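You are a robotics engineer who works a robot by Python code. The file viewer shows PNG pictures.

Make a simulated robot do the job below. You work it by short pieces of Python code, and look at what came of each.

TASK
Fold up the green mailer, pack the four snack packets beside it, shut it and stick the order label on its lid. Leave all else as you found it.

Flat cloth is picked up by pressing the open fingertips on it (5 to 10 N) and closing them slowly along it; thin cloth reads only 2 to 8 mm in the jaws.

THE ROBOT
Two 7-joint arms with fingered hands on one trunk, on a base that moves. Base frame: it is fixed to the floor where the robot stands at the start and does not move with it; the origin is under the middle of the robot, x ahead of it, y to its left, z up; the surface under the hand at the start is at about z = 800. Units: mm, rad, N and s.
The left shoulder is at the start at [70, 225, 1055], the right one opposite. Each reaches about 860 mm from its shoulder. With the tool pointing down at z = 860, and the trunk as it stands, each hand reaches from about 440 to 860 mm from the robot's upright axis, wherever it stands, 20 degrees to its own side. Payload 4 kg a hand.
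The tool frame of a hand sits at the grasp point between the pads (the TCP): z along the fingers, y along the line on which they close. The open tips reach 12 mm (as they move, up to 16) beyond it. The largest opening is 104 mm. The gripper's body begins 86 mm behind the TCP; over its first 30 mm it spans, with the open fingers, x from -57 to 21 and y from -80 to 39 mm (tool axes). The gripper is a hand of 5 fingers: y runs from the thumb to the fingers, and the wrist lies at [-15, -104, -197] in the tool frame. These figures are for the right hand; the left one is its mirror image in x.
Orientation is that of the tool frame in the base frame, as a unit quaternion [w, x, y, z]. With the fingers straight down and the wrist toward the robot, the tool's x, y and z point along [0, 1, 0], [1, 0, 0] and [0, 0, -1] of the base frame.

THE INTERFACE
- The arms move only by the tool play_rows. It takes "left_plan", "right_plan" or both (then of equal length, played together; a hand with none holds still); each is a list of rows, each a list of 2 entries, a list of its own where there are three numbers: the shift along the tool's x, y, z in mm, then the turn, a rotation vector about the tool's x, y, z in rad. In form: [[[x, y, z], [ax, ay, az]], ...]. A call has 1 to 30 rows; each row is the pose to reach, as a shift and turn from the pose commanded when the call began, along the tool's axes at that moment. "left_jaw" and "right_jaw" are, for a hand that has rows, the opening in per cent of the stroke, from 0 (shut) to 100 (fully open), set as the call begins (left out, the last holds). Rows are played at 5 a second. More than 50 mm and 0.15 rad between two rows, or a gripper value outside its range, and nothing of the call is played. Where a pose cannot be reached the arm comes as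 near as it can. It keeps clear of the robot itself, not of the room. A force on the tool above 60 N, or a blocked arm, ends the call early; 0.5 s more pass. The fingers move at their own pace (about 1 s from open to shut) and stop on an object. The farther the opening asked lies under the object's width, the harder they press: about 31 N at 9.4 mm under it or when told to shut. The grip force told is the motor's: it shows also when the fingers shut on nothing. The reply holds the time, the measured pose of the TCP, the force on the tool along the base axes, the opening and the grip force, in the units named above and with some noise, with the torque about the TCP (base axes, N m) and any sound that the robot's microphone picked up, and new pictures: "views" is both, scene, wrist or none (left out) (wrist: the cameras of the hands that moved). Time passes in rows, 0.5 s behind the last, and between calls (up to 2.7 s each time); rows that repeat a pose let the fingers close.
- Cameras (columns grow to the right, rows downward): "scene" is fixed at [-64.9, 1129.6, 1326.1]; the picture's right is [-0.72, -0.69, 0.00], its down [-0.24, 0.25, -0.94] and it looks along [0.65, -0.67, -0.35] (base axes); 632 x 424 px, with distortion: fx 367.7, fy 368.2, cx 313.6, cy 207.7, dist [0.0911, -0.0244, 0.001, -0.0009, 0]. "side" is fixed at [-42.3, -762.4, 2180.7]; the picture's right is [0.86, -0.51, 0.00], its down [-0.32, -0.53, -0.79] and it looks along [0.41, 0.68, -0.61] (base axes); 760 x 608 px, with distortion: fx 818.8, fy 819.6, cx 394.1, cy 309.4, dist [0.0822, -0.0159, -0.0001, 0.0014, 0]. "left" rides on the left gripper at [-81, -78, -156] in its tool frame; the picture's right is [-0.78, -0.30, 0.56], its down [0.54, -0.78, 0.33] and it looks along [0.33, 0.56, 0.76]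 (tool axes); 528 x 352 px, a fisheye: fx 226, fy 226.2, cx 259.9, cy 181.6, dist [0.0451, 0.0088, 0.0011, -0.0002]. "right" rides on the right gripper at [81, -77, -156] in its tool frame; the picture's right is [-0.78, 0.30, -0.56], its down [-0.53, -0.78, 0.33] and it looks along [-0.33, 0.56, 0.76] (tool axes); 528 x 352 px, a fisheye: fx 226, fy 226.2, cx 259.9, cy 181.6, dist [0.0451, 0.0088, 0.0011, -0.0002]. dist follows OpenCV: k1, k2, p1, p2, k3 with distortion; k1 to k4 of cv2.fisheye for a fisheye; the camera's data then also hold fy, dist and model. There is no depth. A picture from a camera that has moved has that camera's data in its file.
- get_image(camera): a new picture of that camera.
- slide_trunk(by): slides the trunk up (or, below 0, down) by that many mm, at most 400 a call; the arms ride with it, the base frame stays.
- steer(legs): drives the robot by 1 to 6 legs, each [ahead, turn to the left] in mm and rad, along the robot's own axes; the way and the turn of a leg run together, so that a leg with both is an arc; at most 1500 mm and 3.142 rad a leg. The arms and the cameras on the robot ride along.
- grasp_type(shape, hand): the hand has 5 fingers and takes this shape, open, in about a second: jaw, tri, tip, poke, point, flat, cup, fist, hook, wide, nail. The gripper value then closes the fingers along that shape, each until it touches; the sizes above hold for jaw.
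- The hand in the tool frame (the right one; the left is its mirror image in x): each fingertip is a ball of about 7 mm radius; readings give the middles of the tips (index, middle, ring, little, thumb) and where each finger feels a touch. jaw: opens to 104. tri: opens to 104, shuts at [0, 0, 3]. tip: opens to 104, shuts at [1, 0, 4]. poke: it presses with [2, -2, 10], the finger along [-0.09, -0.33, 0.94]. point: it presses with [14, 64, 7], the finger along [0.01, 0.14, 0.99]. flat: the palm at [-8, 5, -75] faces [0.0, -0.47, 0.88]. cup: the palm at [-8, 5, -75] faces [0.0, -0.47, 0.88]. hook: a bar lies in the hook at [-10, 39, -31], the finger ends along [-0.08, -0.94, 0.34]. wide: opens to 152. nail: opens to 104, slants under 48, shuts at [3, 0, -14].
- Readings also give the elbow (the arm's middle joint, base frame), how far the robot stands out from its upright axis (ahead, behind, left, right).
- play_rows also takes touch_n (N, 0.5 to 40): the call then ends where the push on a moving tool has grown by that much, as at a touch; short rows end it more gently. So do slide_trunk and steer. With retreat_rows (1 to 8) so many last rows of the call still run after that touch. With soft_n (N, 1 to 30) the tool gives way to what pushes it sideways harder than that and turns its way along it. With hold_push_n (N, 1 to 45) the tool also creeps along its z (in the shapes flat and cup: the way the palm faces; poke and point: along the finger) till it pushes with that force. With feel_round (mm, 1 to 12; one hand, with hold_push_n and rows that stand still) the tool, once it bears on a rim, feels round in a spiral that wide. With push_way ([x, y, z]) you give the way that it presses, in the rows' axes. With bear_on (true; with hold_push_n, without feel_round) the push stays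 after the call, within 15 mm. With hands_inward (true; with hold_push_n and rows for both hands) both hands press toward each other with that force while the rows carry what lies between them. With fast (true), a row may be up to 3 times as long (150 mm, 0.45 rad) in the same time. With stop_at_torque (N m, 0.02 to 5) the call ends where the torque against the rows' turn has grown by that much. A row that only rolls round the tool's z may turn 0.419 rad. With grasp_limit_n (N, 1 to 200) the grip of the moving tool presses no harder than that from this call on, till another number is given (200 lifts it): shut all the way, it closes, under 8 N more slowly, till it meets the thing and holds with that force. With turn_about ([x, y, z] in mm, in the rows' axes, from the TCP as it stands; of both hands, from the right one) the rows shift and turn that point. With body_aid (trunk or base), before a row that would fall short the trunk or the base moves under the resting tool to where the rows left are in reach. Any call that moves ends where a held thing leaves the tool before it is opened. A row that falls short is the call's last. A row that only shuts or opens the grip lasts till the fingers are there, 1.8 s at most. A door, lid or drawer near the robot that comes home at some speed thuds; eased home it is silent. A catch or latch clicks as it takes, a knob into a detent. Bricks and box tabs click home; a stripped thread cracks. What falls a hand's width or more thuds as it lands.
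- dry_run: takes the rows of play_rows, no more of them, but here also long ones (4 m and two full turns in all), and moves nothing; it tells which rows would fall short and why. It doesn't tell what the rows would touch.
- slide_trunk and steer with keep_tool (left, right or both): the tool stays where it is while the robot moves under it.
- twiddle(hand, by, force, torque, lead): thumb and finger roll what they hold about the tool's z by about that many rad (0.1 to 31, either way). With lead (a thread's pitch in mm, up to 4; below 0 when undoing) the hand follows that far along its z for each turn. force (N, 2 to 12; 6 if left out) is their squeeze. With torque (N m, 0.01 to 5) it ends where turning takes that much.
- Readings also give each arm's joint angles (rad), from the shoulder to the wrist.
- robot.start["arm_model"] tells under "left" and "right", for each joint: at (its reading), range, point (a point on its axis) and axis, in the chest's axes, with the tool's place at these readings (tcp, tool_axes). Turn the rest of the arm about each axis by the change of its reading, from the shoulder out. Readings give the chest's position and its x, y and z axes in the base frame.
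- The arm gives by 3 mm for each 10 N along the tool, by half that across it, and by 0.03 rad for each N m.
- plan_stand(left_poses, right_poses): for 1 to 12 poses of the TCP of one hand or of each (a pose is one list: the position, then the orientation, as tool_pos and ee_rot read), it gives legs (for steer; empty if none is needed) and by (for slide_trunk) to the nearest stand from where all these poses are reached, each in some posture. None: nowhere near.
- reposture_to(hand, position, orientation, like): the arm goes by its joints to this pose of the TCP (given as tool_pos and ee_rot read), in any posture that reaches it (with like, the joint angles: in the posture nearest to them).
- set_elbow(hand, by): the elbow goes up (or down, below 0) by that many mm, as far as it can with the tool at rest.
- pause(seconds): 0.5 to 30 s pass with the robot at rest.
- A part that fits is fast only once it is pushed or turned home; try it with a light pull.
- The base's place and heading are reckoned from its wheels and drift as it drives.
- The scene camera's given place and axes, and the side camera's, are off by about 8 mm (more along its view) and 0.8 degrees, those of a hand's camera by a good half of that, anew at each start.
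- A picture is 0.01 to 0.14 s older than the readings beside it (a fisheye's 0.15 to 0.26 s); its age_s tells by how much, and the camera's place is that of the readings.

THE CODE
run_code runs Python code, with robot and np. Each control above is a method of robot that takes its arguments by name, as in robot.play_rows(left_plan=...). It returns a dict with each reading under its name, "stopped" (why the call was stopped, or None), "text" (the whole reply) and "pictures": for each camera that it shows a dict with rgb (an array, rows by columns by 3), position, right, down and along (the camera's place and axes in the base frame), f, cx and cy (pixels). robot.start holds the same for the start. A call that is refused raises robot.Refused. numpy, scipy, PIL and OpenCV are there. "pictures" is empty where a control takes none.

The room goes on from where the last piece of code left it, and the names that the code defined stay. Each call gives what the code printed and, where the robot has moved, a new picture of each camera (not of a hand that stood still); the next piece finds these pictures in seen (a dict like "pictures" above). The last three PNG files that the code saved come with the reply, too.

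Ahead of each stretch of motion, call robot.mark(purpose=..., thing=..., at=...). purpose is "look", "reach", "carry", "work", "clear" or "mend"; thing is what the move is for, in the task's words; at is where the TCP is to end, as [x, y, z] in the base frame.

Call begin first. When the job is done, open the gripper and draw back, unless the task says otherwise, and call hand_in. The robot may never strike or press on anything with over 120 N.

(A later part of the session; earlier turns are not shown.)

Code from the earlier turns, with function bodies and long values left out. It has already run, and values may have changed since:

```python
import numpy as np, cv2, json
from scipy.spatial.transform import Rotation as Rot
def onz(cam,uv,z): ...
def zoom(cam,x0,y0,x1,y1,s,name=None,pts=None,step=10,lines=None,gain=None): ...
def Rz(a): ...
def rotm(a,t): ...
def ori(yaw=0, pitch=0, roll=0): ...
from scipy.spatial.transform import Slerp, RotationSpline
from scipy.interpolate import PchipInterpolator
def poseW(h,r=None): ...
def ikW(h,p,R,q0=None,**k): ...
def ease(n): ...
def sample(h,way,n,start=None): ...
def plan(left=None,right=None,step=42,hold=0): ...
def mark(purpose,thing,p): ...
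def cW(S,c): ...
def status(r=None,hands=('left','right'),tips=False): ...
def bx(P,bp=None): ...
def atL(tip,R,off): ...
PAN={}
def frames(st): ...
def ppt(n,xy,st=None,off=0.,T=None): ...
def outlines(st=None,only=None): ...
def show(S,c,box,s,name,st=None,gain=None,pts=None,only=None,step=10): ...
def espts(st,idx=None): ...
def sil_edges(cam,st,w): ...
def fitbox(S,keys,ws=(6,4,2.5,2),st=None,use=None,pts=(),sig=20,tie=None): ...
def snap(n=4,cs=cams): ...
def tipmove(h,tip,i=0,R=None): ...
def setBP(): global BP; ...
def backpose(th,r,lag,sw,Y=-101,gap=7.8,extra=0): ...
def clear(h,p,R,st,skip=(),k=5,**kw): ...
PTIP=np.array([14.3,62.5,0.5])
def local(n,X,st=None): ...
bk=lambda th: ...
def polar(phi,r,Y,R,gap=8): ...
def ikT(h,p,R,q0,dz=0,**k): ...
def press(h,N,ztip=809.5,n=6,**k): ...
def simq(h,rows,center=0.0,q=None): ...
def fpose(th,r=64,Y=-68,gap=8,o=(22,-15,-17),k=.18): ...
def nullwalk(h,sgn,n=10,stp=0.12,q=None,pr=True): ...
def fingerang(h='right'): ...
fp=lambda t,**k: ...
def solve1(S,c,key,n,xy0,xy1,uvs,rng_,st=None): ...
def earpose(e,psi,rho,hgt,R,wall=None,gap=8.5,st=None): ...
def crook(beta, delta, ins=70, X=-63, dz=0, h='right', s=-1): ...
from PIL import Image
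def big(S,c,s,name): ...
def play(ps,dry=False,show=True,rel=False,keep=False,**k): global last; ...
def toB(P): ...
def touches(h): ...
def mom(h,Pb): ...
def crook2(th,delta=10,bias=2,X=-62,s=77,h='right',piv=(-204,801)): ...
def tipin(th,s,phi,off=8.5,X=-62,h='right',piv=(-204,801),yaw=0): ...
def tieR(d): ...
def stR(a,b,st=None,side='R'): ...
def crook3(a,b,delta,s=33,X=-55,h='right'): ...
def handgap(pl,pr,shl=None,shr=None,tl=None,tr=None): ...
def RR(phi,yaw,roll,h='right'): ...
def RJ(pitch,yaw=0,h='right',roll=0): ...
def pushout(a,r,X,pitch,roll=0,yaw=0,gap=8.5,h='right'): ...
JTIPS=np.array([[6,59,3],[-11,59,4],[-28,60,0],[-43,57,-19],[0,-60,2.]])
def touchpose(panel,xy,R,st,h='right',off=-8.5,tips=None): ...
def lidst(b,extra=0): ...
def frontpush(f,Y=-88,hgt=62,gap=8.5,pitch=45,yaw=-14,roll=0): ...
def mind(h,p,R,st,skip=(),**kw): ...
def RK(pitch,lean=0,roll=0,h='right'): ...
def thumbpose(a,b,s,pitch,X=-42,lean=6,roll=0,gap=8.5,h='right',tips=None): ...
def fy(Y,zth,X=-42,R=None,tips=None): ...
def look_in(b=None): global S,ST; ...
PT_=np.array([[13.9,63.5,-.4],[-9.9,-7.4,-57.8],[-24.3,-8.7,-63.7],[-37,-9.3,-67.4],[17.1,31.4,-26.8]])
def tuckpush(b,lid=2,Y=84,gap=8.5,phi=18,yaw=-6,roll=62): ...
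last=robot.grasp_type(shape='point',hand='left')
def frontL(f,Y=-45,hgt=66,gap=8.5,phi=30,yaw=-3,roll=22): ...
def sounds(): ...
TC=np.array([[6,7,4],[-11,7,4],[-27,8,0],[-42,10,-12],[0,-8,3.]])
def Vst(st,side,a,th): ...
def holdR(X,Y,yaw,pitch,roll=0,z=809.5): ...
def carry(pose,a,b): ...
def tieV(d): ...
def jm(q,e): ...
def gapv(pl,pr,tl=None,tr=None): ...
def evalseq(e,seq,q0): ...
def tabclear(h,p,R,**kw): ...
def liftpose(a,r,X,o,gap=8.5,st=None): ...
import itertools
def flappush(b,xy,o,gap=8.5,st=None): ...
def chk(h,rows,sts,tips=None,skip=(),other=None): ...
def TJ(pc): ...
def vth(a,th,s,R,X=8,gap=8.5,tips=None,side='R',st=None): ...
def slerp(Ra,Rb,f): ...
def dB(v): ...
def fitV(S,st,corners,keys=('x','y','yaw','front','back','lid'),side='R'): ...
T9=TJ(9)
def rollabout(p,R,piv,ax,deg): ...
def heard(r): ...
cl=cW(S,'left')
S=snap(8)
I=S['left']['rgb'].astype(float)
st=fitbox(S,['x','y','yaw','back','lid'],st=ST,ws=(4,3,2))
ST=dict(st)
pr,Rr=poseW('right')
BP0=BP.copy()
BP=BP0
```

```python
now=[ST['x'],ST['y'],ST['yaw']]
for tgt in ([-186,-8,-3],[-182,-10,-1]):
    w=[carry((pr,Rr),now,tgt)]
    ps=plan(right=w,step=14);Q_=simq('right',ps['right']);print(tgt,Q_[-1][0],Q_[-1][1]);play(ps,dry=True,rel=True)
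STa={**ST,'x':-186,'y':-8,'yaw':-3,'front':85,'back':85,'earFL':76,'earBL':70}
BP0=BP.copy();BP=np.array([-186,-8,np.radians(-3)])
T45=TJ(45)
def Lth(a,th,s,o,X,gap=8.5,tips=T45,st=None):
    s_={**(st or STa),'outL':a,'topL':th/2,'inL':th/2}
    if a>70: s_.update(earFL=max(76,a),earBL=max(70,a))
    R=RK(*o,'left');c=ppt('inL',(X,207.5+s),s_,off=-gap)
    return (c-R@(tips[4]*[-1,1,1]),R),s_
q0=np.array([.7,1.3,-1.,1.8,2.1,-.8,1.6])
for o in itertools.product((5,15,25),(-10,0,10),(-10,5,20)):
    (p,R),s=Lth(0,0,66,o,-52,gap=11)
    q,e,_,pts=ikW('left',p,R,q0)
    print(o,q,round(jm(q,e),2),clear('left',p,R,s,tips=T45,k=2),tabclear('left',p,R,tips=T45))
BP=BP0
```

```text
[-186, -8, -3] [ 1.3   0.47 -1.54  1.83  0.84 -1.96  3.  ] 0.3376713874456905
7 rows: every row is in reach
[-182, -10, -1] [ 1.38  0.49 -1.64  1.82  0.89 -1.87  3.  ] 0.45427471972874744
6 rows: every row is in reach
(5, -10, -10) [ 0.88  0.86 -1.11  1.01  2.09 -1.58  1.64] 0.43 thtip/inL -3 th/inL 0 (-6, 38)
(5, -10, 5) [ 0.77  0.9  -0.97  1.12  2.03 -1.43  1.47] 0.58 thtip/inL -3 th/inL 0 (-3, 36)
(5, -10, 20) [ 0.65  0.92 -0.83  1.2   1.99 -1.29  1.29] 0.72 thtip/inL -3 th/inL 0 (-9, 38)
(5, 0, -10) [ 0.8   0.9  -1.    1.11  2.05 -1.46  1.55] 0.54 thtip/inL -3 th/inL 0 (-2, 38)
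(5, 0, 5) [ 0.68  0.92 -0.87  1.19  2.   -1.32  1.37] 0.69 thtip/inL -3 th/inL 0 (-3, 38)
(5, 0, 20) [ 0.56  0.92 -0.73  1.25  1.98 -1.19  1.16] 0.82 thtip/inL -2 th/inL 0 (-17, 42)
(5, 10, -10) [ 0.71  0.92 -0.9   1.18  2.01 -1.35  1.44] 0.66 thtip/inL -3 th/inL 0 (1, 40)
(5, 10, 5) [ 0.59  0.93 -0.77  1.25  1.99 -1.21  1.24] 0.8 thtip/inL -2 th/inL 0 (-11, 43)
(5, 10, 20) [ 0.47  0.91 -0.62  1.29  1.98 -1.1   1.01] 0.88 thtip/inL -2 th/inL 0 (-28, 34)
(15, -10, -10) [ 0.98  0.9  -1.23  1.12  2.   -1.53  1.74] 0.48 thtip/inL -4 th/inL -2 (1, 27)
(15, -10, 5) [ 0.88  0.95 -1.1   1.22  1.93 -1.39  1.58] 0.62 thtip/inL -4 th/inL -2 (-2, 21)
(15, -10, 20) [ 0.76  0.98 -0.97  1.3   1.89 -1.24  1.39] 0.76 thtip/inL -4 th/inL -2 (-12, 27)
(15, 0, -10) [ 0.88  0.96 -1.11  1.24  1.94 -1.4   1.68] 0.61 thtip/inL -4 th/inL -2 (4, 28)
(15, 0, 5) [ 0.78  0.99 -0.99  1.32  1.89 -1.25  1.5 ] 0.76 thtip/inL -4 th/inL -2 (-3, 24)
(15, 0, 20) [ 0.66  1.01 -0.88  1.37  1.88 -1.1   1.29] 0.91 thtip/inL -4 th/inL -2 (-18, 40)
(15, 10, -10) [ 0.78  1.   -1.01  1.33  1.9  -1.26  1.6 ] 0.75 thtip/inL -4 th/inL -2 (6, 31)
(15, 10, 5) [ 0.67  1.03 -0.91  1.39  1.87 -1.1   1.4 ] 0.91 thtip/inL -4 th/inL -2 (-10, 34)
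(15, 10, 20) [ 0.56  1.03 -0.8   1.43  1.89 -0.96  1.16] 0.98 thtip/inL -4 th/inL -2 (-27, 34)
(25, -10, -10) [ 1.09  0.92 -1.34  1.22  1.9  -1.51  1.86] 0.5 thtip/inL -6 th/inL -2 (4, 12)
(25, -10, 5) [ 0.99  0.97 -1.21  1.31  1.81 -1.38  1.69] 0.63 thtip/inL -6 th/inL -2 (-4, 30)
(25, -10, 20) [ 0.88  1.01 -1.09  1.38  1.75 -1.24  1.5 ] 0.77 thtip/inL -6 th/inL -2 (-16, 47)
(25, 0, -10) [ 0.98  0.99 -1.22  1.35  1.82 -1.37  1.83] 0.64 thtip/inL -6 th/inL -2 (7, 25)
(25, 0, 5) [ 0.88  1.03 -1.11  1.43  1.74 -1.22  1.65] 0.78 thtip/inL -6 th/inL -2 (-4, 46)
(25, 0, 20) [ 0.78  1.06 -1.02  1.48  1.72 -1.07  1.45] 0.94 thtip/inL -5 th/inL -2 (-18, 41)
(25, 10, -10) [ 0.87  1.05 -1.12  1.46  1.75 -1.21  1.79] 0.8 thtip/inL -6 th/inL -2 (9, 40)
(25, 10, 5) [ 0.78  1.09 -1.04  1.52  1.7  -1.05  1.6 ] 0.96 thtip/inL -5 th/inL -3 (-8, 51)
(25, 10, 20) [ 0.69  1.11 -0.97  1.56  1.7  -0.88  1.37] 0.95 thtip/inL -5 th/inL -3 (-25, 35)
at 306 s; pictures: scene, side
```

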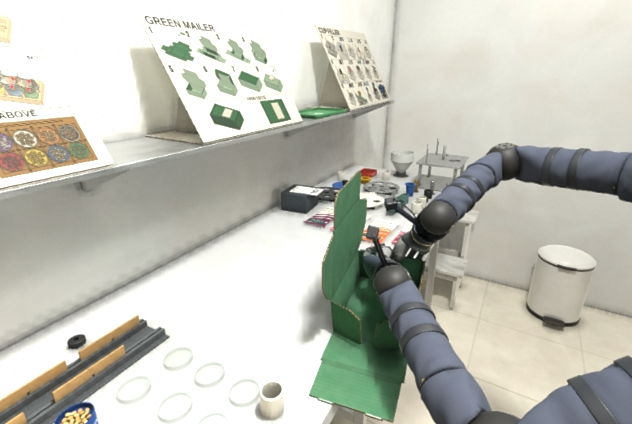

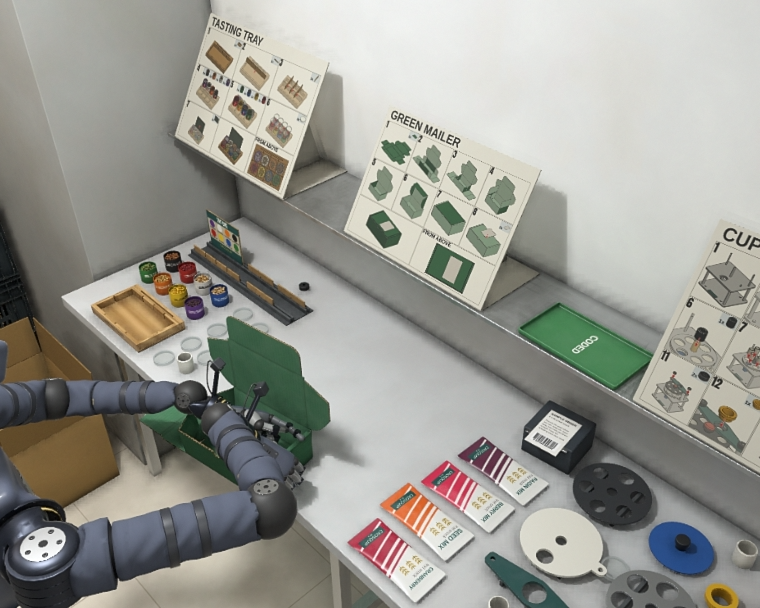

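```python
s2=fitbox(S,['earFL','earBL'],st={**ST,'earFL':71,'front':85},ws=(6,4,3),use=['side','scene'])
ST.update(front=85,earFL=70,earBL=66);setBP()
def RY(pitch,yaw=100,roll=0): return Rz(BP[2])@ori(yaw,pitch,roll)
def thumbat(P,R,tips=JTIPS): return bx(P)-R@tips[4],R
H1=thumbat([6,22,809.5],RY(22));H0=thumbat([3,56,822],RY(18));Hm=thumbat([4,56,880],RY(12))
H2=thumbat([6,20,812],RY(38))
for n,(p,R),s in (('H0',H0,ST),('H1',H1,{**ST,'earFL':88,'earBL':85}),('H2',H2,{**ST,'earFL':80,'earBL':80,'outL':50})):
    print(n,toB(p+JTIPS@R.T).round(0).tolist(),clear('right',p,R,s,tips=JTIPS,k=6))
pr,Rr=poseW('right')
wayR=[(pr+[0,0,45],Rr),(bx([-8,-100,925]),RK(80,18,3)),(bx([-25,-40,945]),RY(-5,-10)),(bx([-18,60,935]),RY(5,62)),Hm,H0]
def multi(h,way,step=44):
    # piecewise path for turns over 180 deg: rotations by spline on successive waypoints
    W=[poseW(h)]+list(way);P=np.array([w[0] for w in W]);Rs=Rot.from_matrix([w[1] for w in W])
    d=np.maximum(np.linalg.norm(np.diff(P,axis=0),axis=1),333*(Rs[:-1].inv()*Rs[1:]).magnitude())+1e-6;s=np.r_[0,np.cumsum(d)];t=np.linspace(0,s[-1],600)
    Pd=PchipInterpolator(s,P)(t);Rd=RotationSpline(s,Rs)(t)
    L=np.r_[0,np.cumsum(np.maximum(np.linalg.norm(np.diff(Pd,axis=0),axis=1),333*(Rd[:-1].inv()*Rd[1:]).magnitude())+1e-9)]
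    n=1
    while L[-1]*np.diff(np.r_[0,ease(n)]).max()>step: n+=1
    tt=np.interp(ease(n)*L[-1],L,t);Pp=PchipInterpolator(s,P)(tt);Rp=RotationSpline(s,Rs)(tt).as_matrix()
    return list(zip(Pp,Rp))
rowsR=multi('right',wayR,47);far=(np.array([-300,600,1000.]),np.eye(3))
chk('right',rowsR,ST,tips=JTIPS,other=far)
```

```text
{'earFL': 71.0, 'earBL': 66.1} med res 0.26
  edges {'base': 22, 'front': 32, 'back': 18, 'lid': 8, 'tuck': 68, 'flapL': 40, 'earBL': 13, 'outL': 15, 'inL': 39, 'flapR': 46, 'earBR': 11, 'outR': 16, 'earFR': 10, 'topR': 1, 'inR': 2}
H0 [[-23.0, 167.0, 858.0], [-6.0, 170.0, 857.0], [11.0, 173.0, 861.0], [27.0, 167.0, 878.0], [3.0, 56.0, 822.0]] wrist/lid -1 f0/earFL 5 tip0/earFL 5 f2/earBL 6 tip2/earBL 6 wrist/tuck 9
H1 [[-19.0, 130.0, 853.0], [-2.0, 133.0, 852.0], [14.0, 136.0, 856.0], [31.0, 129.0, 873.0], [6.0, 22.0, 810.0]] f2/earBL -6 tip2/earBL -6 tip0/earFL -6 wrist/lid -6 f0/earFL -5 tip3/earBL -4
H2 [[-16.0, 112.0, 884.0], [0.0, 115.0, 884.0], [17.0, 117.0, 887.0], [35.0, 106.0, 901.0], [6.0, 20.0, 812.0]] wrist/flapR -13 wrist/lid -7 thtip/base 3 wrist/topR 9 wrist/inR 9 wrist/outR 12
0 [  10. -179.  847.] jm 0.15 th/topR 25 hands 516 (28, 366)
1 [   9. -175.  886.] jm 0.20 f2/outR 44 hands 518 (68, 361)
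2 [   4. -155.  916.] jm 0.19 tip1/outR 38 hands 505 (102, 336)
3 [   5. -143.  921.] jm 0.17 cam/tuck 34 hands 496 (110, 316)
4 [   8. -132.  925.] jm 0.18 cam/tuck 32 hands 490 (115, 299)
5 [  12. -123.  928.] jm 0.20 cam/tuck 36 hands 488 (119, 285)
6 [  17. -114.  930.] jm 0.23 tip1/outR 40 hands 488 (121, 275)
7 [  21. -105.  932.] jm 0.27 tip1/inR 41 hands 490 (123, 269)
8 [ 25. -95. 933.] jm 0.32 tip1/inR 43 hands 490 (125, 266)
9 [ 28. -84. 934.] jm 0.38 tip1/inR 46 hands 484 (126, 267)
10 [ 31. -72. 935.] jm 0.44 tip0/lid 46 hands 481 (127, 271)
11 [ 33. -59. 936.] jm 0.51 tip0/lid 44 hands 479 (128, 277)
12 [ 34. -45. 937.] jm 0.58 tip0/lid 43 hands 479 (129, 286)
13 [ 34. -28. 938.] jm 0.66 tip0/lid 43 hands 480 (130, 295)
14 [ 33. -10. 939.] jm 0.65 tip2/lid 39 hands 482 (131, 305)
15 [ 31.   9. 940.] jm 0.64 tip3/lid 35 hands 463 (132, 299)
16 [ 28.  29. 940.] jm 0.65 tip3/lid 32 hands 444 (132, 281)
17 [ 25.  49. 941.] jm 0.66 tip3/lid 29 hands 424 (132, 263)
18 [ 21.  68. 940.] jm 0.70 tip3/lid 28 hands 406 (132, 246)
19 [ 16.  86. 940.] jm 0.74 tip3/lid 28 hands 389 (131, 232)
20 [ 11. 101. 939.] jm 0.80 tip3/lid 28 hands 373 (127, 220)
21 [  5. 114. 937.] jm 0.85 tip3/lid 30 hands 360 (123, 211)
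22 [ -1. 127. 935.] jm 0.80 f3/lid 33 hands 347 (120, 198)
23 [ -7. 140. 932.] jm 0.75 f3/flapL 36 hands 333 (115, 184)
24 [-13. 152. 927.] jm 0.68 f3/lid 39 hands 320 (109, 170)
25 [-18. 163. 919.] jm 0.61 wrist/tuck 19 hands 306 (98, 156)
26 [-22. 170. 904.] jm 0.56 wrist/tuck 1 hands 293 (74, 149)
27 [-22. 168. 875.] jm 0.57 wrist/lid -0 hands 287 (36, 152)
28 [-23. 167. 858.] jm 0.57 wrist/lid -1 hands 285 (15, 154)
[ 1.23  0.16 -1.32  1.04  2.08 -1.15 -1.27]
at 306 s; pictures: none, as the robot has not moved
```

```python
import inspect
for n,d in PAN.items(): print(n,{k:(np.round(v,1).tolist() if isinstance(v,(np.ndarray,list)) else v) for k,v in d.items()})
print(JTIPS,TC,T45,PT_,PTIP)
S=snap(4)
Image.fromarray(S['side']['rgb']).resize((1520,1216),Image.BICUBIC).save('side.png')
Image.fromarray(S['scene']['rgb']).resize((1264,848),Image.BICUBIC).save('scene.png')
Image.fromarray(np.hstack([S['left']['rgb'],S['right']['rgb']])).resize((1584,528),Image.BICUBIC).save('hands.png')
```

```text
base {'par': None, 'poly': [[-77.5, -120.5], [77.5, -120.5], [77.5, 120.5], [-77.5, 120.5]], 'h0': None, 'ax': None}
front {'par': 'base', 'poly': [[-77.5, -118.5], [-77.5, 118.5], [-155.7, 118.5], [-155.7, 11.0], [-148.0, 7.7], [-145.0, 0.0], [-148.0, -7.7], [-155.7, -11.0], [-155.7, -118.5]], 'h0': [-77.5, 0.0, 0.0], 'ax': (0, 1, 0)}
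back {'par': 'base', 'poly': [[77.5, -118.5], [155.5, -118.5], [155.5, 118.5], [77.5, 118.5]], 'h0': [77.5, 0.0, 0.0], 'ax': (0, -1, 0)}
lid {'par': 'back', 'poly': [[155.5, -111.0], [307.0, -111.0], [307.0, 111.0], [155.5, 111.0]], 'h0': [155.5, 0.0, 0.0], 'ax': (0, -1, 0)}
tuck {'par': 'lid', 'poly': [[307.0, -106.0], [358.0, -106.0], [372.5, -100.0], [378.5, -85.0], [378.5, 85.0], [372.5, 100.0], [358.0, 106.0], [307.0, 106.0]], 'h0': [307.0, 0.0, 0.0], 'ax': (0, -1, 0)}
flapL {'par': 'lid', 'poly': [[158.0, 111.0], [162.0, 123.0], [172.0, 139.0], [187.0, 155.0], [205.0, 168.5], [225.0, 179.7], [275.0, 179.7], [299.0, 111.0]], 'h0': [0.0, 111.0, 0.0], 'ax': (1, 0, 0)}
earFL {'par': 'front', 'poly': [[-81.0, 118.5], [-81.0, 186.0], [-86.0, 191.3], [-137.0, 191.3], [-150.5, 165.0], [-153.4, 118.5]], 'h0': [0.0, 118.5, 0.0], 'ax': (1, 0, 0)}
earBL {'par': 'back', 'poly': [[81.0, 118.5], [81.0, 186.0], [86.0, 191.3], [137.0, 191.3], [150.5, 165.0], [153.4, 118.5]], 'h0': [0.0, 118.5, 0.0], 'ax': (1, 0, 0)}
outL {'par': 'base', 'poly': [[-78.5, 120.5], [78.5, 120.5], [78.5, 200.0], [-78.5, 200.0]], 'h0': [0.0, 120.5, 0.0], 'ax': (1, 0, 0)}
topL {'par': 'outL', 'poly': [[-74.5, 200.0], [74.5, 200.0], [74.5, 207.5], [-74.5, 207.5]], 'h0': [0.0, 200.0, 0.0], 'ax': (1, 0, 0)}
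inL {'par': 'topL', 'poly': [[-74.5, 207.5], [74.5, 207.5], [71.6, 283.5], [-71.6, 283.5]], 'h0': [0.0, 207.5, 0.0], 'ax': (1, 0, 0)}
flapR {'par': 'lid', 'poly': [[158.0, -111.0], [162.0, -123.0], [172.0, -139.0], [187.0, -155.0], [205.0, -168.5], [225.0, -179.7], [275.0, -179.7], [299.0, -111.0]], 'h0': [0.0, -111.0, 0.0], 'ax': (-1, 0, 0)}
earFR {'par': 'front', 'poly': [[-81.0, -118.5], [-81.0, -186.0], [-86.0, -191.3], [-137.0, -191.3], [-150.5, -165.0], [-153.4, -118.5]], 'h0': [0.0, -118.5, 0.0], 'ax': (-1, 0, 0)}
earBR {'par': 'back', 'poly': [[81.0, -118.5], [81.0, -186.0], [86.0, -191.3], [137.0, -191.3], [150.5, -165.0], [153.4, -118.5]], 'h0': [0.0, -118.5, 0.0], 'ax': (-1, 0, 0)}
outR {'par': 'base', 'poly': [[-78.5, -120.5], [78.5, -120.5], [78.5, -200.0], [-78.5, -200.0]], 'h0': [0.0, -120.5, 0.0], 'ax': (-1, 0, 0)}
topR {'par': 'outR', 'poly': [[-74.5, -200.0], [74.5, -200.0], [74.5, -207.5], [-74.5, -207.5]], 'h0': [0.0, -200.0, 0.0], 'ax': (-1, 0, 0)}
inR {'par': 'topR', 'poly': [[-74.5, -207.5], [74.5, -207.5], [71.6, -283.5], [-71.6, -283.5]], 'h0': [0.0, -207.5, 0.0], 'ax': (-1, 0, 0)}
[[  6.  59.   3.]
 [-11.  59.   4.]
 [-28.  60.   0.]
 [-43.  57. -19.]
 [  0. -60.   2.]] [[  6.   7.   4.]
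 [-11.   7.   4.]
 [-27.   8.   0.]
 [-42.  10. -12.]
 [  0.  -8.   3.]] [[  6.73  30.68   4.47]
 [-11.    30.49   3.73]
 [-27.54  31.31   0.27]
 [-42.45  32.52 -14.23]
 [ -0.82 -31.58   2.64]] [[ 13.9  63.5  -0.4]
 [ -9.9  -7.4 -57.8]
 [-24.3  -8.7 -63.7]
 [-37.   -9.3 -67.4]
 [ 17.1  31.4 -26.8]] [14.3 62.5  0.5]
at 306 s; pictures: side.png, scene.png, hands.png
```

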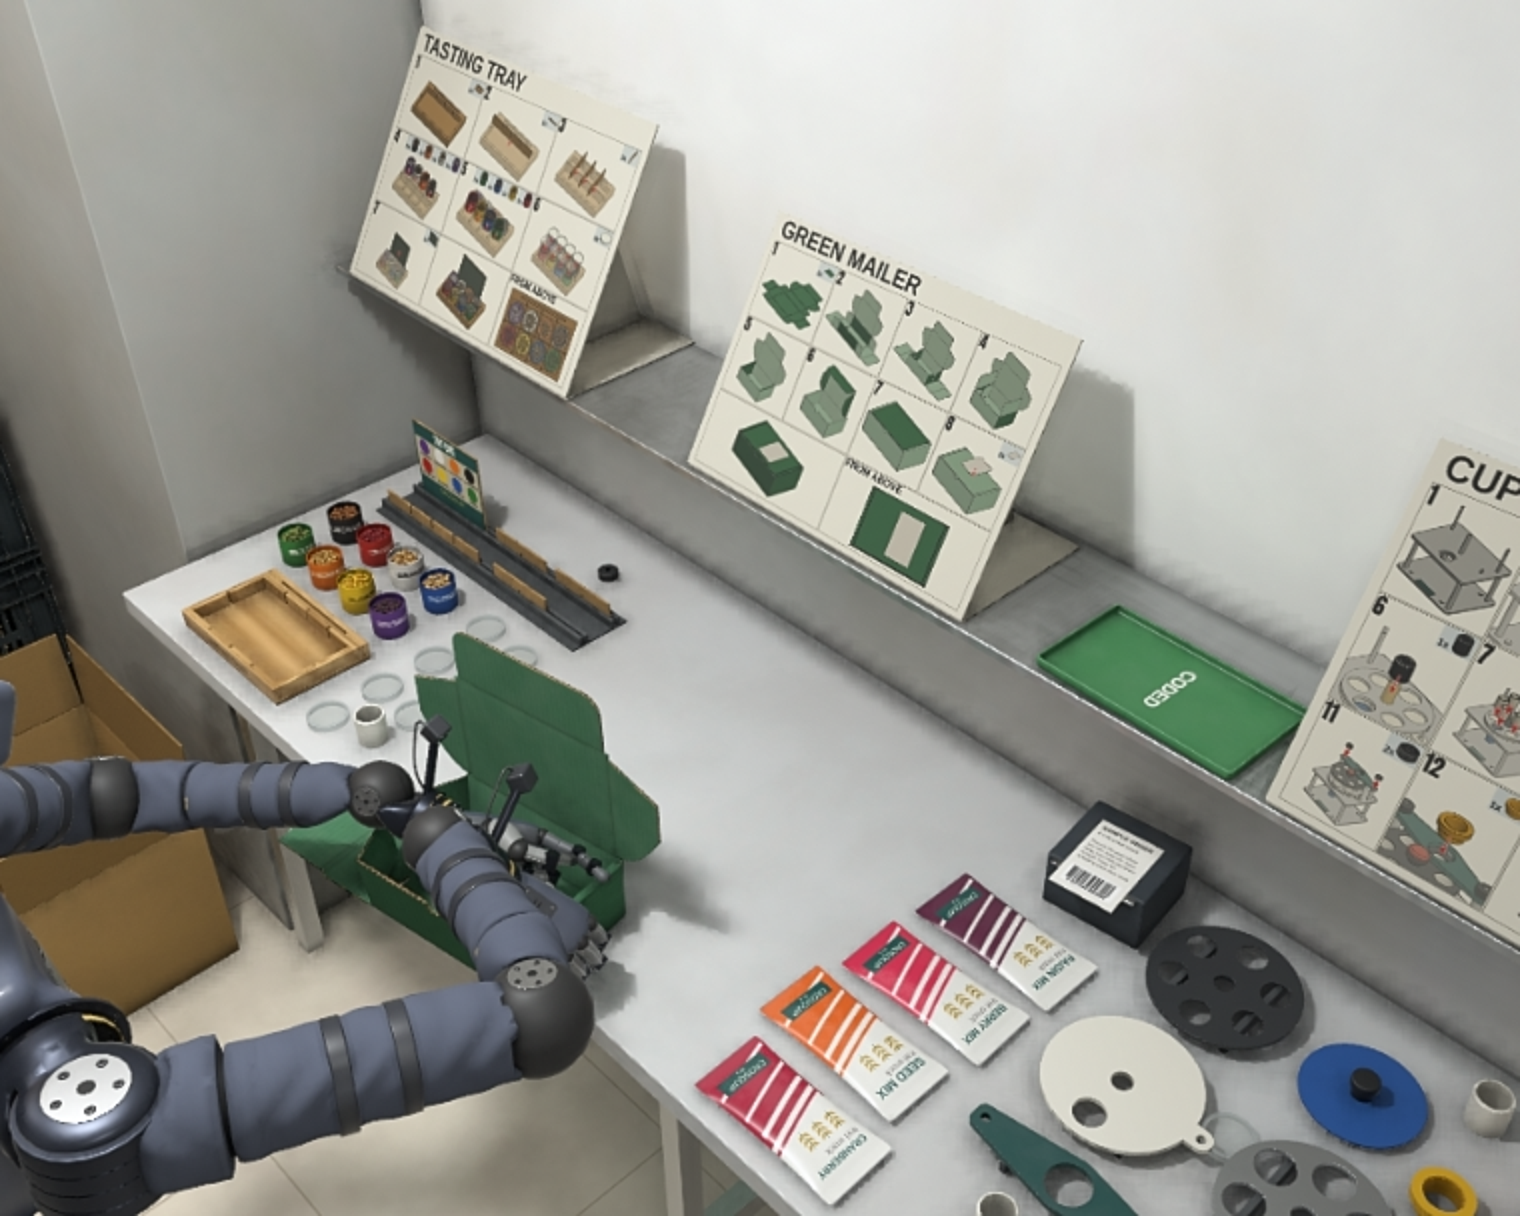

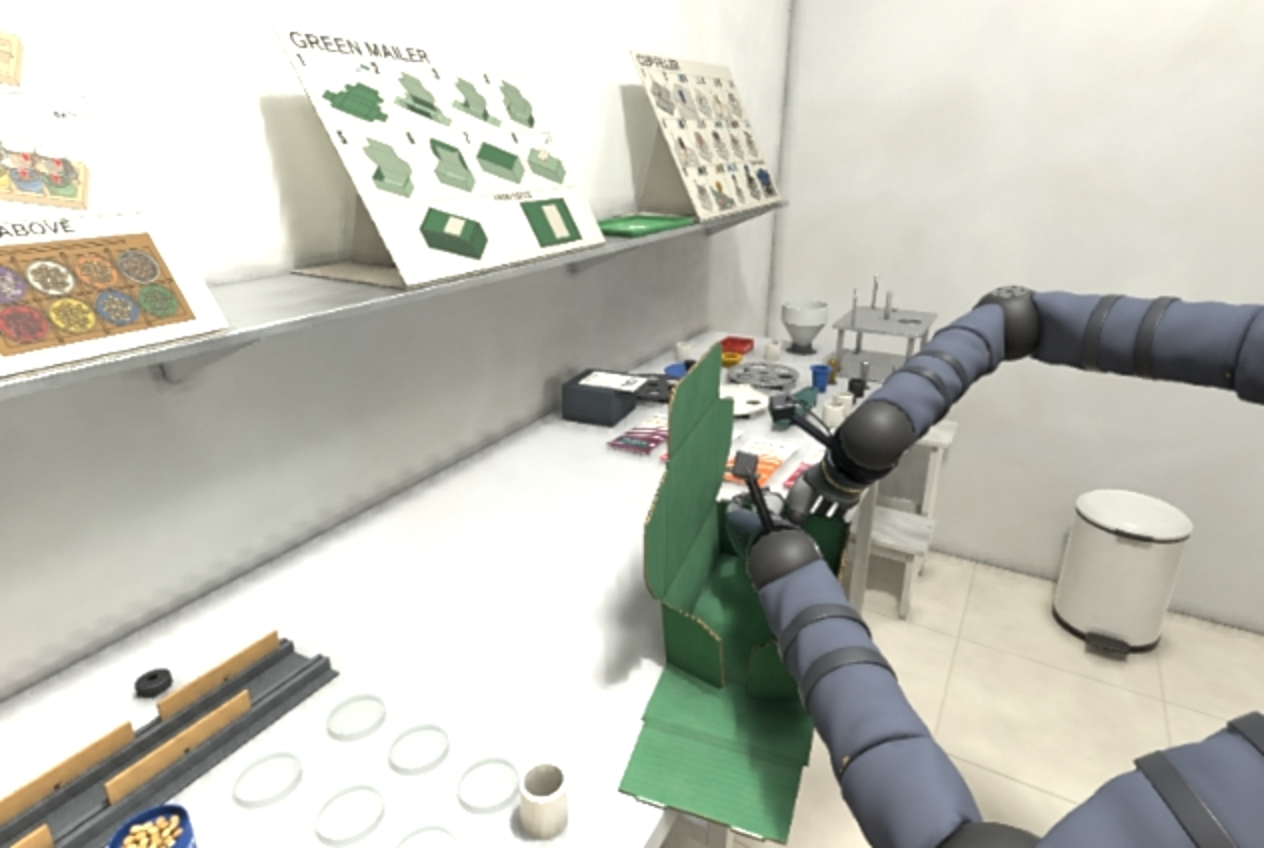

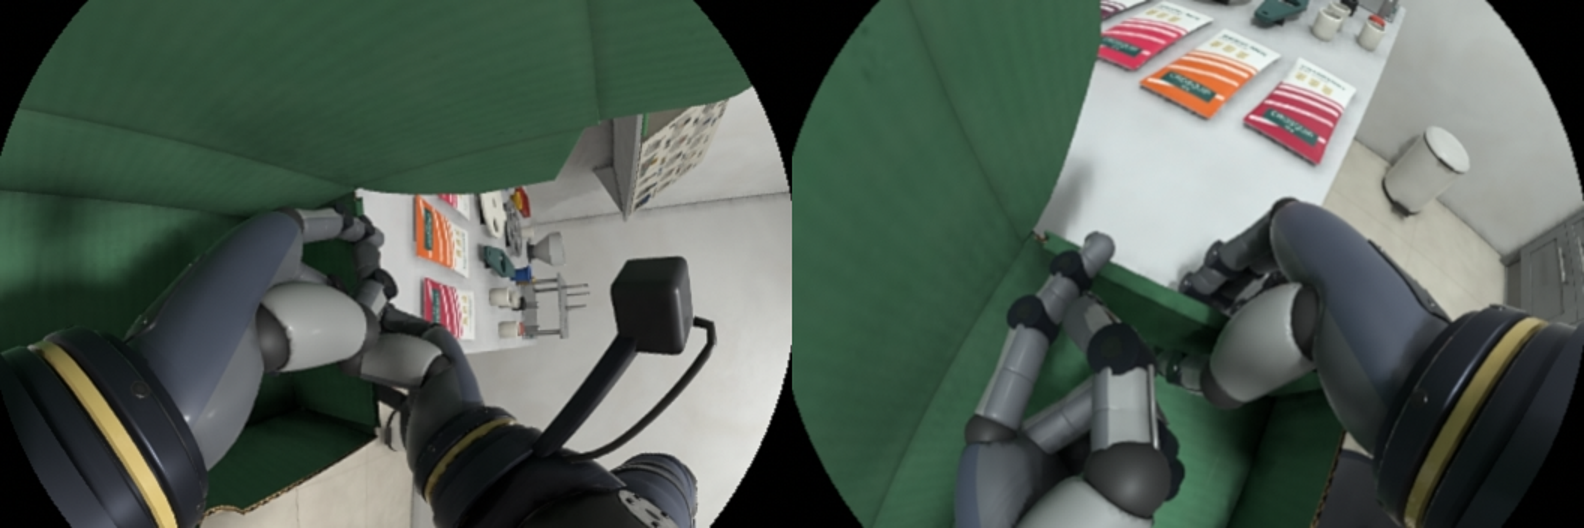

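```python
status(tips=True)
for h in ('left','right'):
    p,R=poseW(h);print(h,toB(p).round(1),(Rz(-BP[2])@R).round(2).tolist(),'wrist',toB(p+R@np.array([15 if h=='left' else -15,-104,-197])).round(0))
TW=np.array([[6,85,-13],[-11,86,-13],[-28,86,-17],[-43,80,-35],[0,-85,-14.]])
def RW(pitch,yaw=90,lean=0): return Rz(BP[2])@rotm([0,-1,0],np.radians(lean))@ori(yaw,pitch,0)
stE={**ST,'earFL':86,'earBL':86}
for yaw in (85,90,95):
  for lean in (0,8,15):
    for pitch in (12,16):
        R=RW(pitch,yaw,lean);p=bx([0,141,0])-R@TW[1];p[2]=809.5-(R@TW[4])[2]
        q,e,m,pts=ikW('right',p,R,np.array([.5,.3,-1,1.6,0,-1,0.]))
        print(yaw,lean,pitch,'thumb',toB(p+R@TW[4]).round(0),'idx',toB(p+R@TW[0]).round(0),'ring',toB(p+R@TW[2]).round(0),'jm %.2f'%jm(q,e),clear('right',p,R,stE,tips=TW,skip=('thtip',),k=6))
```

```text
t 306.0 stopped: None {'left_mean force': [-0.48, -4.05, 21.44], 'left_touch': [[-9.5, 62.3, -7.3], None, None, None, None], 'right_mean force': [0.09, -0.97, 0.12], 'heard': 'click, click'}
  left point p [-167.6  -99.7  905.3] ypr [ -9.1 -28.7 -90.1] F [-0.6 -4.3 20.3] w 96.1 g 0.1 q [ 0.84  0.42 -1.05  1.56  1.43 -0.48  1.44]
    tips [[-108.1, -109.2, 887.2], [-128.3, -79.1, 905.9]]
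  right jaw p [-156.3 -118.4  832.2] ypr [-75.6  -8.7  24.2] F [ 0.2 -0.7 -1.1] w 19.4 g 0.1 q [ 1.51  0.48 -1.78  1.77  0.92 -1.66  2.86]
    tips [[-143.5, -133.9, 829.2], [-160.0, -99.4, 833.1]]
left [  -9.  -101.2  905.3] [[-0.46, 0.83, -0.32], [0.15, -0.28, -0.95], [-0.88, -0.48, 0.0]] wrist [-39. 117. 942.]
right [  -1.1 -121.6  832.2] [[0.91, 0.08, 0.4], [0.01, -0.99, 0.17], [0.41, -0.15, -0.9]] wrist [-102.  -53. 1019.]
85 0 12 thumb [-26. -25. 810.] idx [-17. 142. 844.] ring [ 17. 139. 848.] jm 0.71 f2/earBL -8 tip2/earBL -8 f0/earFL -6 tip3/earBL -6 tip0/earFL -3 f1/earFL -1
85 0 16 thumb [-25. -22. 810.] idx [-17. 142. 855.] ring [ 17. 138. 860.] jm 0.72 f2/earBL -7 tip2/earBL -7 f0/earFL -4 tip0/earFL -4 tip3/earBL -4 f1/earFL -0
85 8 12 thumb [-20. -25. 810.] idx [-17. 142. 845.] ring [ 16. 139. 854.] jm 0.75 f2/earBL -8 tip2/earBL -8 f0/earFL -7 tip3/earBL -5 tip0/earFL -3 f1/earFL -2
85 8 16 thumb [-19. -22. 810.] idx [-17. 142. 856.] ring [ 16. 138. 865.] jm 0.76 f0/earFL -4 tip0/earFL -4 f2/earBL -2 tip2/earBL -2 f1/earFL -1 tip1/earFL -1
85 15 12 thumb [-16. -25. 810.] idx [-16. 142. 845.] ring [ 15. 139. 858.] jm 0.78 f2/earBL -7 tip2/earBL -7 f0/earFL -7 f1/earFL -4 tip1/earFL -4 tip0/earFL -3
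85 15 16 thumb [-12. -22. 810.] idx [-16. 142. 856.] ring [ 15. 138. 869.] jm 0.79 f0/earFL -4 tip0/earFL -4 f1/earFL -2 tip1/earFL -2 tip2/earBL -0 f2/earBL 2
90 0 12 thumb [-11. -26. 810.] idx [-17. 140. 844.] ring [ 17. 140. 848.] jm 0.67 f2/earBL -9 tip2/earBL -9 tip3/earBL -8 f0/earFL -5 tip0/earFL -5 f3/earBL -2
90 0 16 thumb [-11. -24. 810.] idx [-17. 140. 855.] ring [ 17. 140. 860.] jm 0.68 f2/earBL -8 tip2/earBL -8 f0/earFL -6 tip0/earFL -6 tip3/earBL -5 f1/earFL 1
90 8 12 thumb [ -6. -26. 810.] idx [-17. 140. 843.] ring [ 16. 140. 852.] jm 0.72 f2/earBL -9 tip2/earBL -9 tip3/earBL -8 f0/earFL -5 tip0/earFL -5 f1/earFL -1
90 8 16 thumb [ -4. -24. 810.] idx [-17. 140. 854.] ring [ 16. 140. 863.] jm 0.72 f0/earFL -6 tip0/earFL -6 f2/earBL -5 tip2/earBL -5 f1/earFL -0 tip1/earFL -0
90 15 12 thumb [ -2. -26. 810.] idx [-16. 140. 841.] ring [ 15. 140. 854.] jm 0.75 f2/earBL -9 tip2/earBL -9 f0/earFL -5 tip0/earFL -5 tip3/earBL -4 f1/earFL -3
90 15 16 thumb [  1. -24. 810.] idx [-16. 140. 852.] ring [ 15. 140. 865.] jm 0.75 f0/earFL -6 tip0/earFL -6 f2/earBL -2 tip2/earBL -2 f1/earFL -2 tip1/earFL -2
95 0 12 thumb [  4. -27. 810.] idx [-17. 139. 844.] ring [ 17. 142. 848.] jm 0.63 f2/earBL -7 tip2/earBL -7 f0/earFL -6 tip0/earFL -6 tip3/earBL -5 f3/earBL -5
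95 0 16 thumb [  3. -24. 810.] idx [-17. 139. 855.] ring [ 17. 141. 860.] jm 0.63 f2/earBL -8 tip2/earBL -8 f0/earFL -7 tip0/earFL -7 tip3/earBL -5 f3/earBL -1
95 8 12 thumb [  8. -27. 810.] idx [-17. 139. 841.] ring [ 16. 142. 849.] jm 0.68 f2/earBL -7 tip2/earBL -7 f0/earFL -6 tip0/earFL -6 tip3/earBL -5 f3/earBL -4
95 8 16 thumb [ 10. -24. 810.] idx [-17. 139. 852.] ring [ 16. 141. 861.] jm 0.68 f0/earFL -7 tip0/earFL -7 f2/earBL -7 tip2/earBL -7 tip3/earBL -1 f1/earFL 1
95 15 12 thumb [ 12. -27. 810.] idx [-16. 139. 837.] ring [ 15. 142. 850.] jm 0.72 f2/earBL -7 tip2/earBL -7 f0/earFL -6 tip0/earFL -6 tip3/earBL -5 f3/earBL -2
95 15 16 thumb [ 15. -24. 810.] idx [-16. 139. 849.] ring [ 15. 141. 861.] jm 0.71 f0/earFL -7 tip0/earFL -7 f2/earBL -6 tip2/earBL -6 f1/earFL -1 tip1/earFL -1
at 306 s; pictures: none, as the robot has not moved
```

```python
pl,Rl=poseW('left');pr,Rr_=poseW('right')
oL=(12,5,-7);RL0=RK(*oL,'left')
wayL=[(pl+[0,0,22],Rl),(pl+dB([-5,70,40]),Rl),(bx([-25,200,945]),slerp(Rl,RL0,.5)),(bx([-30,335,880]),RL0)]
rowsL=sample('left',wayL,14)
print('step',max(np.linalg.norm(a[0]-b[0]) for a,b in zip(rowsL,rowsL[1:])))
chk('left',rowsL,ST,tips=PT_)
q=simq('left',rowsL)[-1][0]
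seq=[(0,0,92,(12,5,-7),-28,12.5),(0,0,63,(12,5,-7),-28,12.5),(10,0,63,(14,6,-6),-28,8.5),(25,0,63,(18,8,-4),-26,8.5),(50,0,63,(28,12,0),-20,8.5),(70,0,63,(38,15,3),-14,8.5),(89,0,63,(46,17,6),-8,8.5),(90,30,56,(52,18,6),-4,8.5),(90,60,47,(58,19,5),0,8.5),(90,90,38,(64,20,4),2,8.5),(89,109,35,(67,20,3),2,8.5)]
for a,th,s,o,X,g in seq:
    (p,R),s_=Lth(a,th,s,o,X,gap=g,st=ST)
    q,e,m,pts=ikW('left',p,R,q)
    print(a,th,toB(p).round(0),'jm %.2f'%jm(q,e),q.round(2),clear('left',p,R,s_,tips=T45,k=3),tabclear('left',p,R,tips=T45))
```

```text
step 43.559076969629956
0 [  50. -121.  909.] jm 0.83 tip0/inR 19 hands 28 (68, 191)
1 [ 48. -89. 923.] jm 0.84 f0/lid 24 hands 44 (82, 167)
2 [ 45. -45. 927.] jm 0.76 f0/lid 27 hands 72 (86, 139)
3 [ 42.  -1. 924.] jm 0.71 f0/lid 30 hands 99 (86, 119)
4 [ 38.  45. 919.] jm 0.66 palm/earBL 22 hands 131 (86, 108)
5 [ 34.  92. 912.] jm 0.62 f3/earFL 26 hands 165 (89, 104)
6 [ 28. 134. 906.] jm 0.61 tip0/earBL 24 hands 198 (96, 101)
7 [ 22. 175. 900.] jm 0.61 tip0/earBL 34 hands 230 (93, 88)
8 [ 15. 215. 893.] jm 0.63 tip0/earBL 65 hands 264 (86, 83)
9 [  8. 253. 880.] jm 0.67 tip0/inL 71 hands 299 (75, 85)
10 [ -0. 288. 862.] jm 0.73 tip0/inL 53 hands 333 (61, 89)
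11 [ -9. 318. 842.] jm 0.75 tip0/inL 45 hands 363 (51, 96)
12 [-15. 339. 826.] jm 0.76 tip0/inL 52 hands 383 (50, 103)
13 [-18. 349. 818.] jm 0.76 tip0/inL 59 hands 393 (51, 107)
[ 0.74  1.35 -0.87  1.64  2.1  -1.25  1.84]
0 0 [-28. 309. 758.] jm 0.90 [ 0.52  1.15 -0.84  1.5   1.96 -1.11  1.73] thtip/inL 12 th/inL 25 tip1/inL 70 (43, 96)
0 0 [-28. 280. 758.] jm 0.90 [ 0.5   1.1  -0.79  1.55  1.87 -1.11  1.82] th/inL -4 thtip/inL -4 thtip/topL 56 (41, 71)
10 0 [-27. 280. 788.] jm 0.87 [ 0.52  1.14 -0.76  1.64  1.83 -1.12  1.9 ] thtip/inL -5 th/inL -3 thtip/topL 56 (40, 69)
25 0 [-23. 272. 827.] jm 0.75 [ 0.62  1.2  -0.79  1.76  1.75 -1.12  2.03] thtip/inL -3 th/inL -1 thtip/topL 56 (33, 95)
50 0 [-14. 241. 884.] jm 0.57 [ 0.88  1.18 -0.9   1.94  1.51 -1.22  2.32] thtip/inL -0 th/inL 3 thtip/topL 56 (54, 91)
70 0 [ -6. 202. 917.] jm 0.45 [ 1.16  1.05 -1.09  2.02  1.32 -1.39  2.56] thtip/inL 1 th/inL 5 tip0/inL 51 (85, 96)
89 0 [  2. 156. 933.] jm 0.28 [ 1.38  0.88 -1.29  2.01  1.22 -1.51  2.72] thtip/inL 1 th/inL 8 tip0/inL 44 (99, 118)
90 30 [  5. 125. 925.] jm 0.16 [ 1.48  0.73 -1.42  1.96  1.18 -1.58  2.84] thtip/inL 1 th/inL 14 tip1/topL 24 (92, 140)
90 60 [  8. 109. 905.] jm 0.08 [ 1.5   0.61 -1.5   1.9   1.13 -1.65  2.92] thtip/inL 1 tip1/outL 5 tip1/topL 5 (74, 157)
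90 90 [  9. 107. 885.] jm 0.02 [ 1.49  0.54 -1.56  1.86  1.09 -1.71  2.99] thtip/inL 1 tip0/outL 4 tip1/outL 5 (56, 164)
89 109 [  8. 110. 874.] jm -0.02 [ 1.47  0.51 -1.56  1.83  1.07 -1.76  3.  ] thtip/inL 1 tip0/outL 7 tip1/outL 8 (48, 164)
at 306 s; pictures: none, as the robot has not moved
```

```python
def RKy(pitch,lean,roll,lag,h='left'): return Rz(np.radians(-lag))@RK(pitch,lean,roll,h)
q0=np.array([1.47,.51,-1.56,1.83,1.07,-1.76,2.9])
for pitch in (67,72,77,84):
    for lean in (10,17,23):
        o=[]
        for lag in (0,5,10):
            R=RKy(pitch,lean,3,lag);q,e,m,pts=ikW('left',bx([0,120,834]),R,q0)
            o.append('lag%d j6 %.2f j7 %.2f e%.0f'%(lag,q[5],q[6],e))
        print(pitch,lean,' | '.join(o), 'elbow',pts[3].round(0))
```

```text
67 10 lag0 j6 -1.65 j7 2.93 e0 | lag5 j6 -1.63 j7 2.84 e0 | lag10 j6 -1.61 j7 2.75 e0 elbow [-384.  382. 1088.]
67 17 lag0 j6 -1.74 j7 2.98 e0 | lag5 j6 -1.71 j7 2.89 e0 | lag10 j6 -1.67 j7 2.80 e0 elbow [-394.  391. 1054.]
67 23 lag0 j6 -1.84 j7 2.96 e0 | lag5 j6 -1.79 j7 2.88 e0 | lag10 j6 -1.74 j7 2.80 e0 elbow [-407.  394. 1018.]
72 10 lag0 j6 -1.67 j7 2.96 e0 | lag5 j6 -1.66 j7 2.88 e0 | lag10 j6 -1.64 j7 2.80 e0 elbow [-374.  364. 1103.]
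72 17 lag0 j6 -1.80 j7 3.00 e1 | lag5 j6 -1.74 j7 2.94 e0 | lag10 j6 -1.72 j7 2.85 e0 elbow [-382.  374. 1070.]
72 23 lag0 j6 -1.90 j7 3.00 e0 | lag5 j6 -1.83 j7 2.95 e0 | lag10 j6 -1.79 j7 2.86 e0 elbow [-393.  380. 1033.]
77 10 lag0 j6 -1.68 j7 2.99 e0 | lag5 j6 -1.68 j7 2.91 e0 | lag10 j6 -1.67 j7 2.83 e0 elbow [-365.  344. 1117.]
77 17 lag0 j6 -1.88 j7 3.00 e3 | lag5 j6 -1.76 j7 2.99 e0 | lag10 j6 -1.75 j7 2.91 e0 elbow [-371.  356. 1087.]
77 23 lag0 j6 -1.99 j7 3.00 e1 | lag5 j6 -1.87 j7 3.00 e0 | lag10 j6 -1.83 j7 2.92 e0 elbow [-380.  363. 1051.]
84 10 lag0 j6 -1.71 j7 3.00 e1 | lag5 j6 -1.71 j7 2.94 e0 | lag10 j6 -1.71 j7 2.88 e0 elbow [-355.  313. 1136.]
84 17 lag0 j6 -1.98 j7 3.00 e6 | lag5 j6 -1.86 j7 3.00 e3 | lag10 j6 -1.78 j7 2.97 e0 elbow [-358.  326. 1110.]
84 23 lag0 j6 -2.01 j7 3.00 e30 | lag5 j6 -1.99 j7 3.00 e1 | lag10 j6 -1.88 j7 3.00 e0 elbow [-364.  336. 1074.]
at 306 s; pictures: none, as the robot has not moved
```

```python
c=cW(S,'side')
print('leg foot',onz(c,np.array([[156,473.]]),0).round(0))
for z in (0,300,450,600): print('carton corner at z',z,onz(c,np.array([[118,470.],[88,378]]),z).round(0).tolist())
oL=(4,3,-7);RL0=RK(*oL,'left')
(pE,_),_=Lth(0,0,63,oL,-28,gap=15,st=ST);print(toB(pE).round(1),clear('left',pE,RL0,ST,tips=T45,k=3),tabclear('left',pE,RL0,tips=T45))
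pO=pE+dB([-2,52,0])
wayL=[(pl+[0,0,22],Rl),(pl+dB([-5,70,40]),Rl),(bx([-25,200,945]),slerp(Rl,RL0,.4)),(bx([-32,335,880]),slerp(Rl,RL0,.85)),(pO,RL0)]
rowsL=sample('left',wayL,17)
print('step',max(np.linalg.norm(a[0]-b[0]) for a,b in zip(rowsL,rowsL[1:])))
chk('left',rowsL,ST,tips=PT_)
print('jaw open there',clear('left',pO,RL0,ST,tips=JTIPS,k=2),tabclear('left',pO,RL0,tips=JTIPS))
play({'left':rowsL},dry=True,rel=True)
```

```text
leg foot [[-78. 812.   0.]]
carton corner at z 0 [[-163.0, 915.0, 0.0], [-10.0, 1420.0, 0.0]]
carton corner at z 300 [[-254.0, 634.0, 300.0], [-121.0, 1069.0, 300.0]]
carton corner at z 450 [[-299.0, 493.0, 450.0], [-177.0, 894.0, 450.0]]
carton corner at z 600 [[-344.0, 352.0, 600.0], [-232.0, 718.0, 600.0]]
[-29.4 275.3 754.3] th/inL -0 thtip/inL -0 thtip/topL 57 (15, 76)
step 40.901062346059824
0 [  50. -121.  907.] jm 0.83 tip0/inR 18 hands 28 (66, 191)
1 [ 48. -92. 923.] jm 0.84 f0/lid 24 hands 43 (82, 170)
2 [ 45. -52. 927.] jm 0.77 f0/lid 27 hands 69 (86, 143)
3 [ 43. -10. 926.] jm 0.72 f0/lid 29 hands 93 (86, 121)
4 [ 40.  32. 922.] jm 0.68 palm/earBL 19 hands 120 (85, 107)
5 [ 36.  75. 917.] jm 0.66 f3/earFL 22 hands 152 (85, 102)
6 [ 32. 118. 911.] jm 0.65 f0/earBL 26 hands 185 (88, 98)
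7 [ 26. 161. 905.] jm 0.65 tip0/earBL 30 hands 219 (94, 86)
8 [ 20. 205. 899.] jm 0.68 tip0/earBL 57 hands 254 (92, 76)
9 [ 12. 246. 886.] jm 0.64 tip0/inL 76 hands 292 (79, 79)
10 [  5. 284. 869.] jm 0.58 tip0/inL 59 hands 329 (65, 83)
11 [ -3. 316. 848.] jm 0.56 tip0/inL 49 hands 364 (53, 90)
12 [-11. 337. 820.] jm 0.57 tip0/inL 48 hands 392 (44, 99)
13 [-17. 338. 779.] jm 0.61 tip0/inL 51 hands 409 (45, 105)
14 [-20. 337. 737.] jm 0.65 thtip/inL 75 hands 423 (48, 107)
15 [-21. 334. 706.] jm 0.67 f1/inL 80 hands 434 (32, 107)
16 [-22. 332. 690.] jm 0.68 f1/inL 85 hands 440 (16, 107)
[ 0.53  1.14 -0.89  1.35  2.18 -1.17  1.52]
jaw open there thtip/inL 32 th/inL 50 (16, 114)
17 rows: every row is in reach
at 306 s; pictures: scene, side
```

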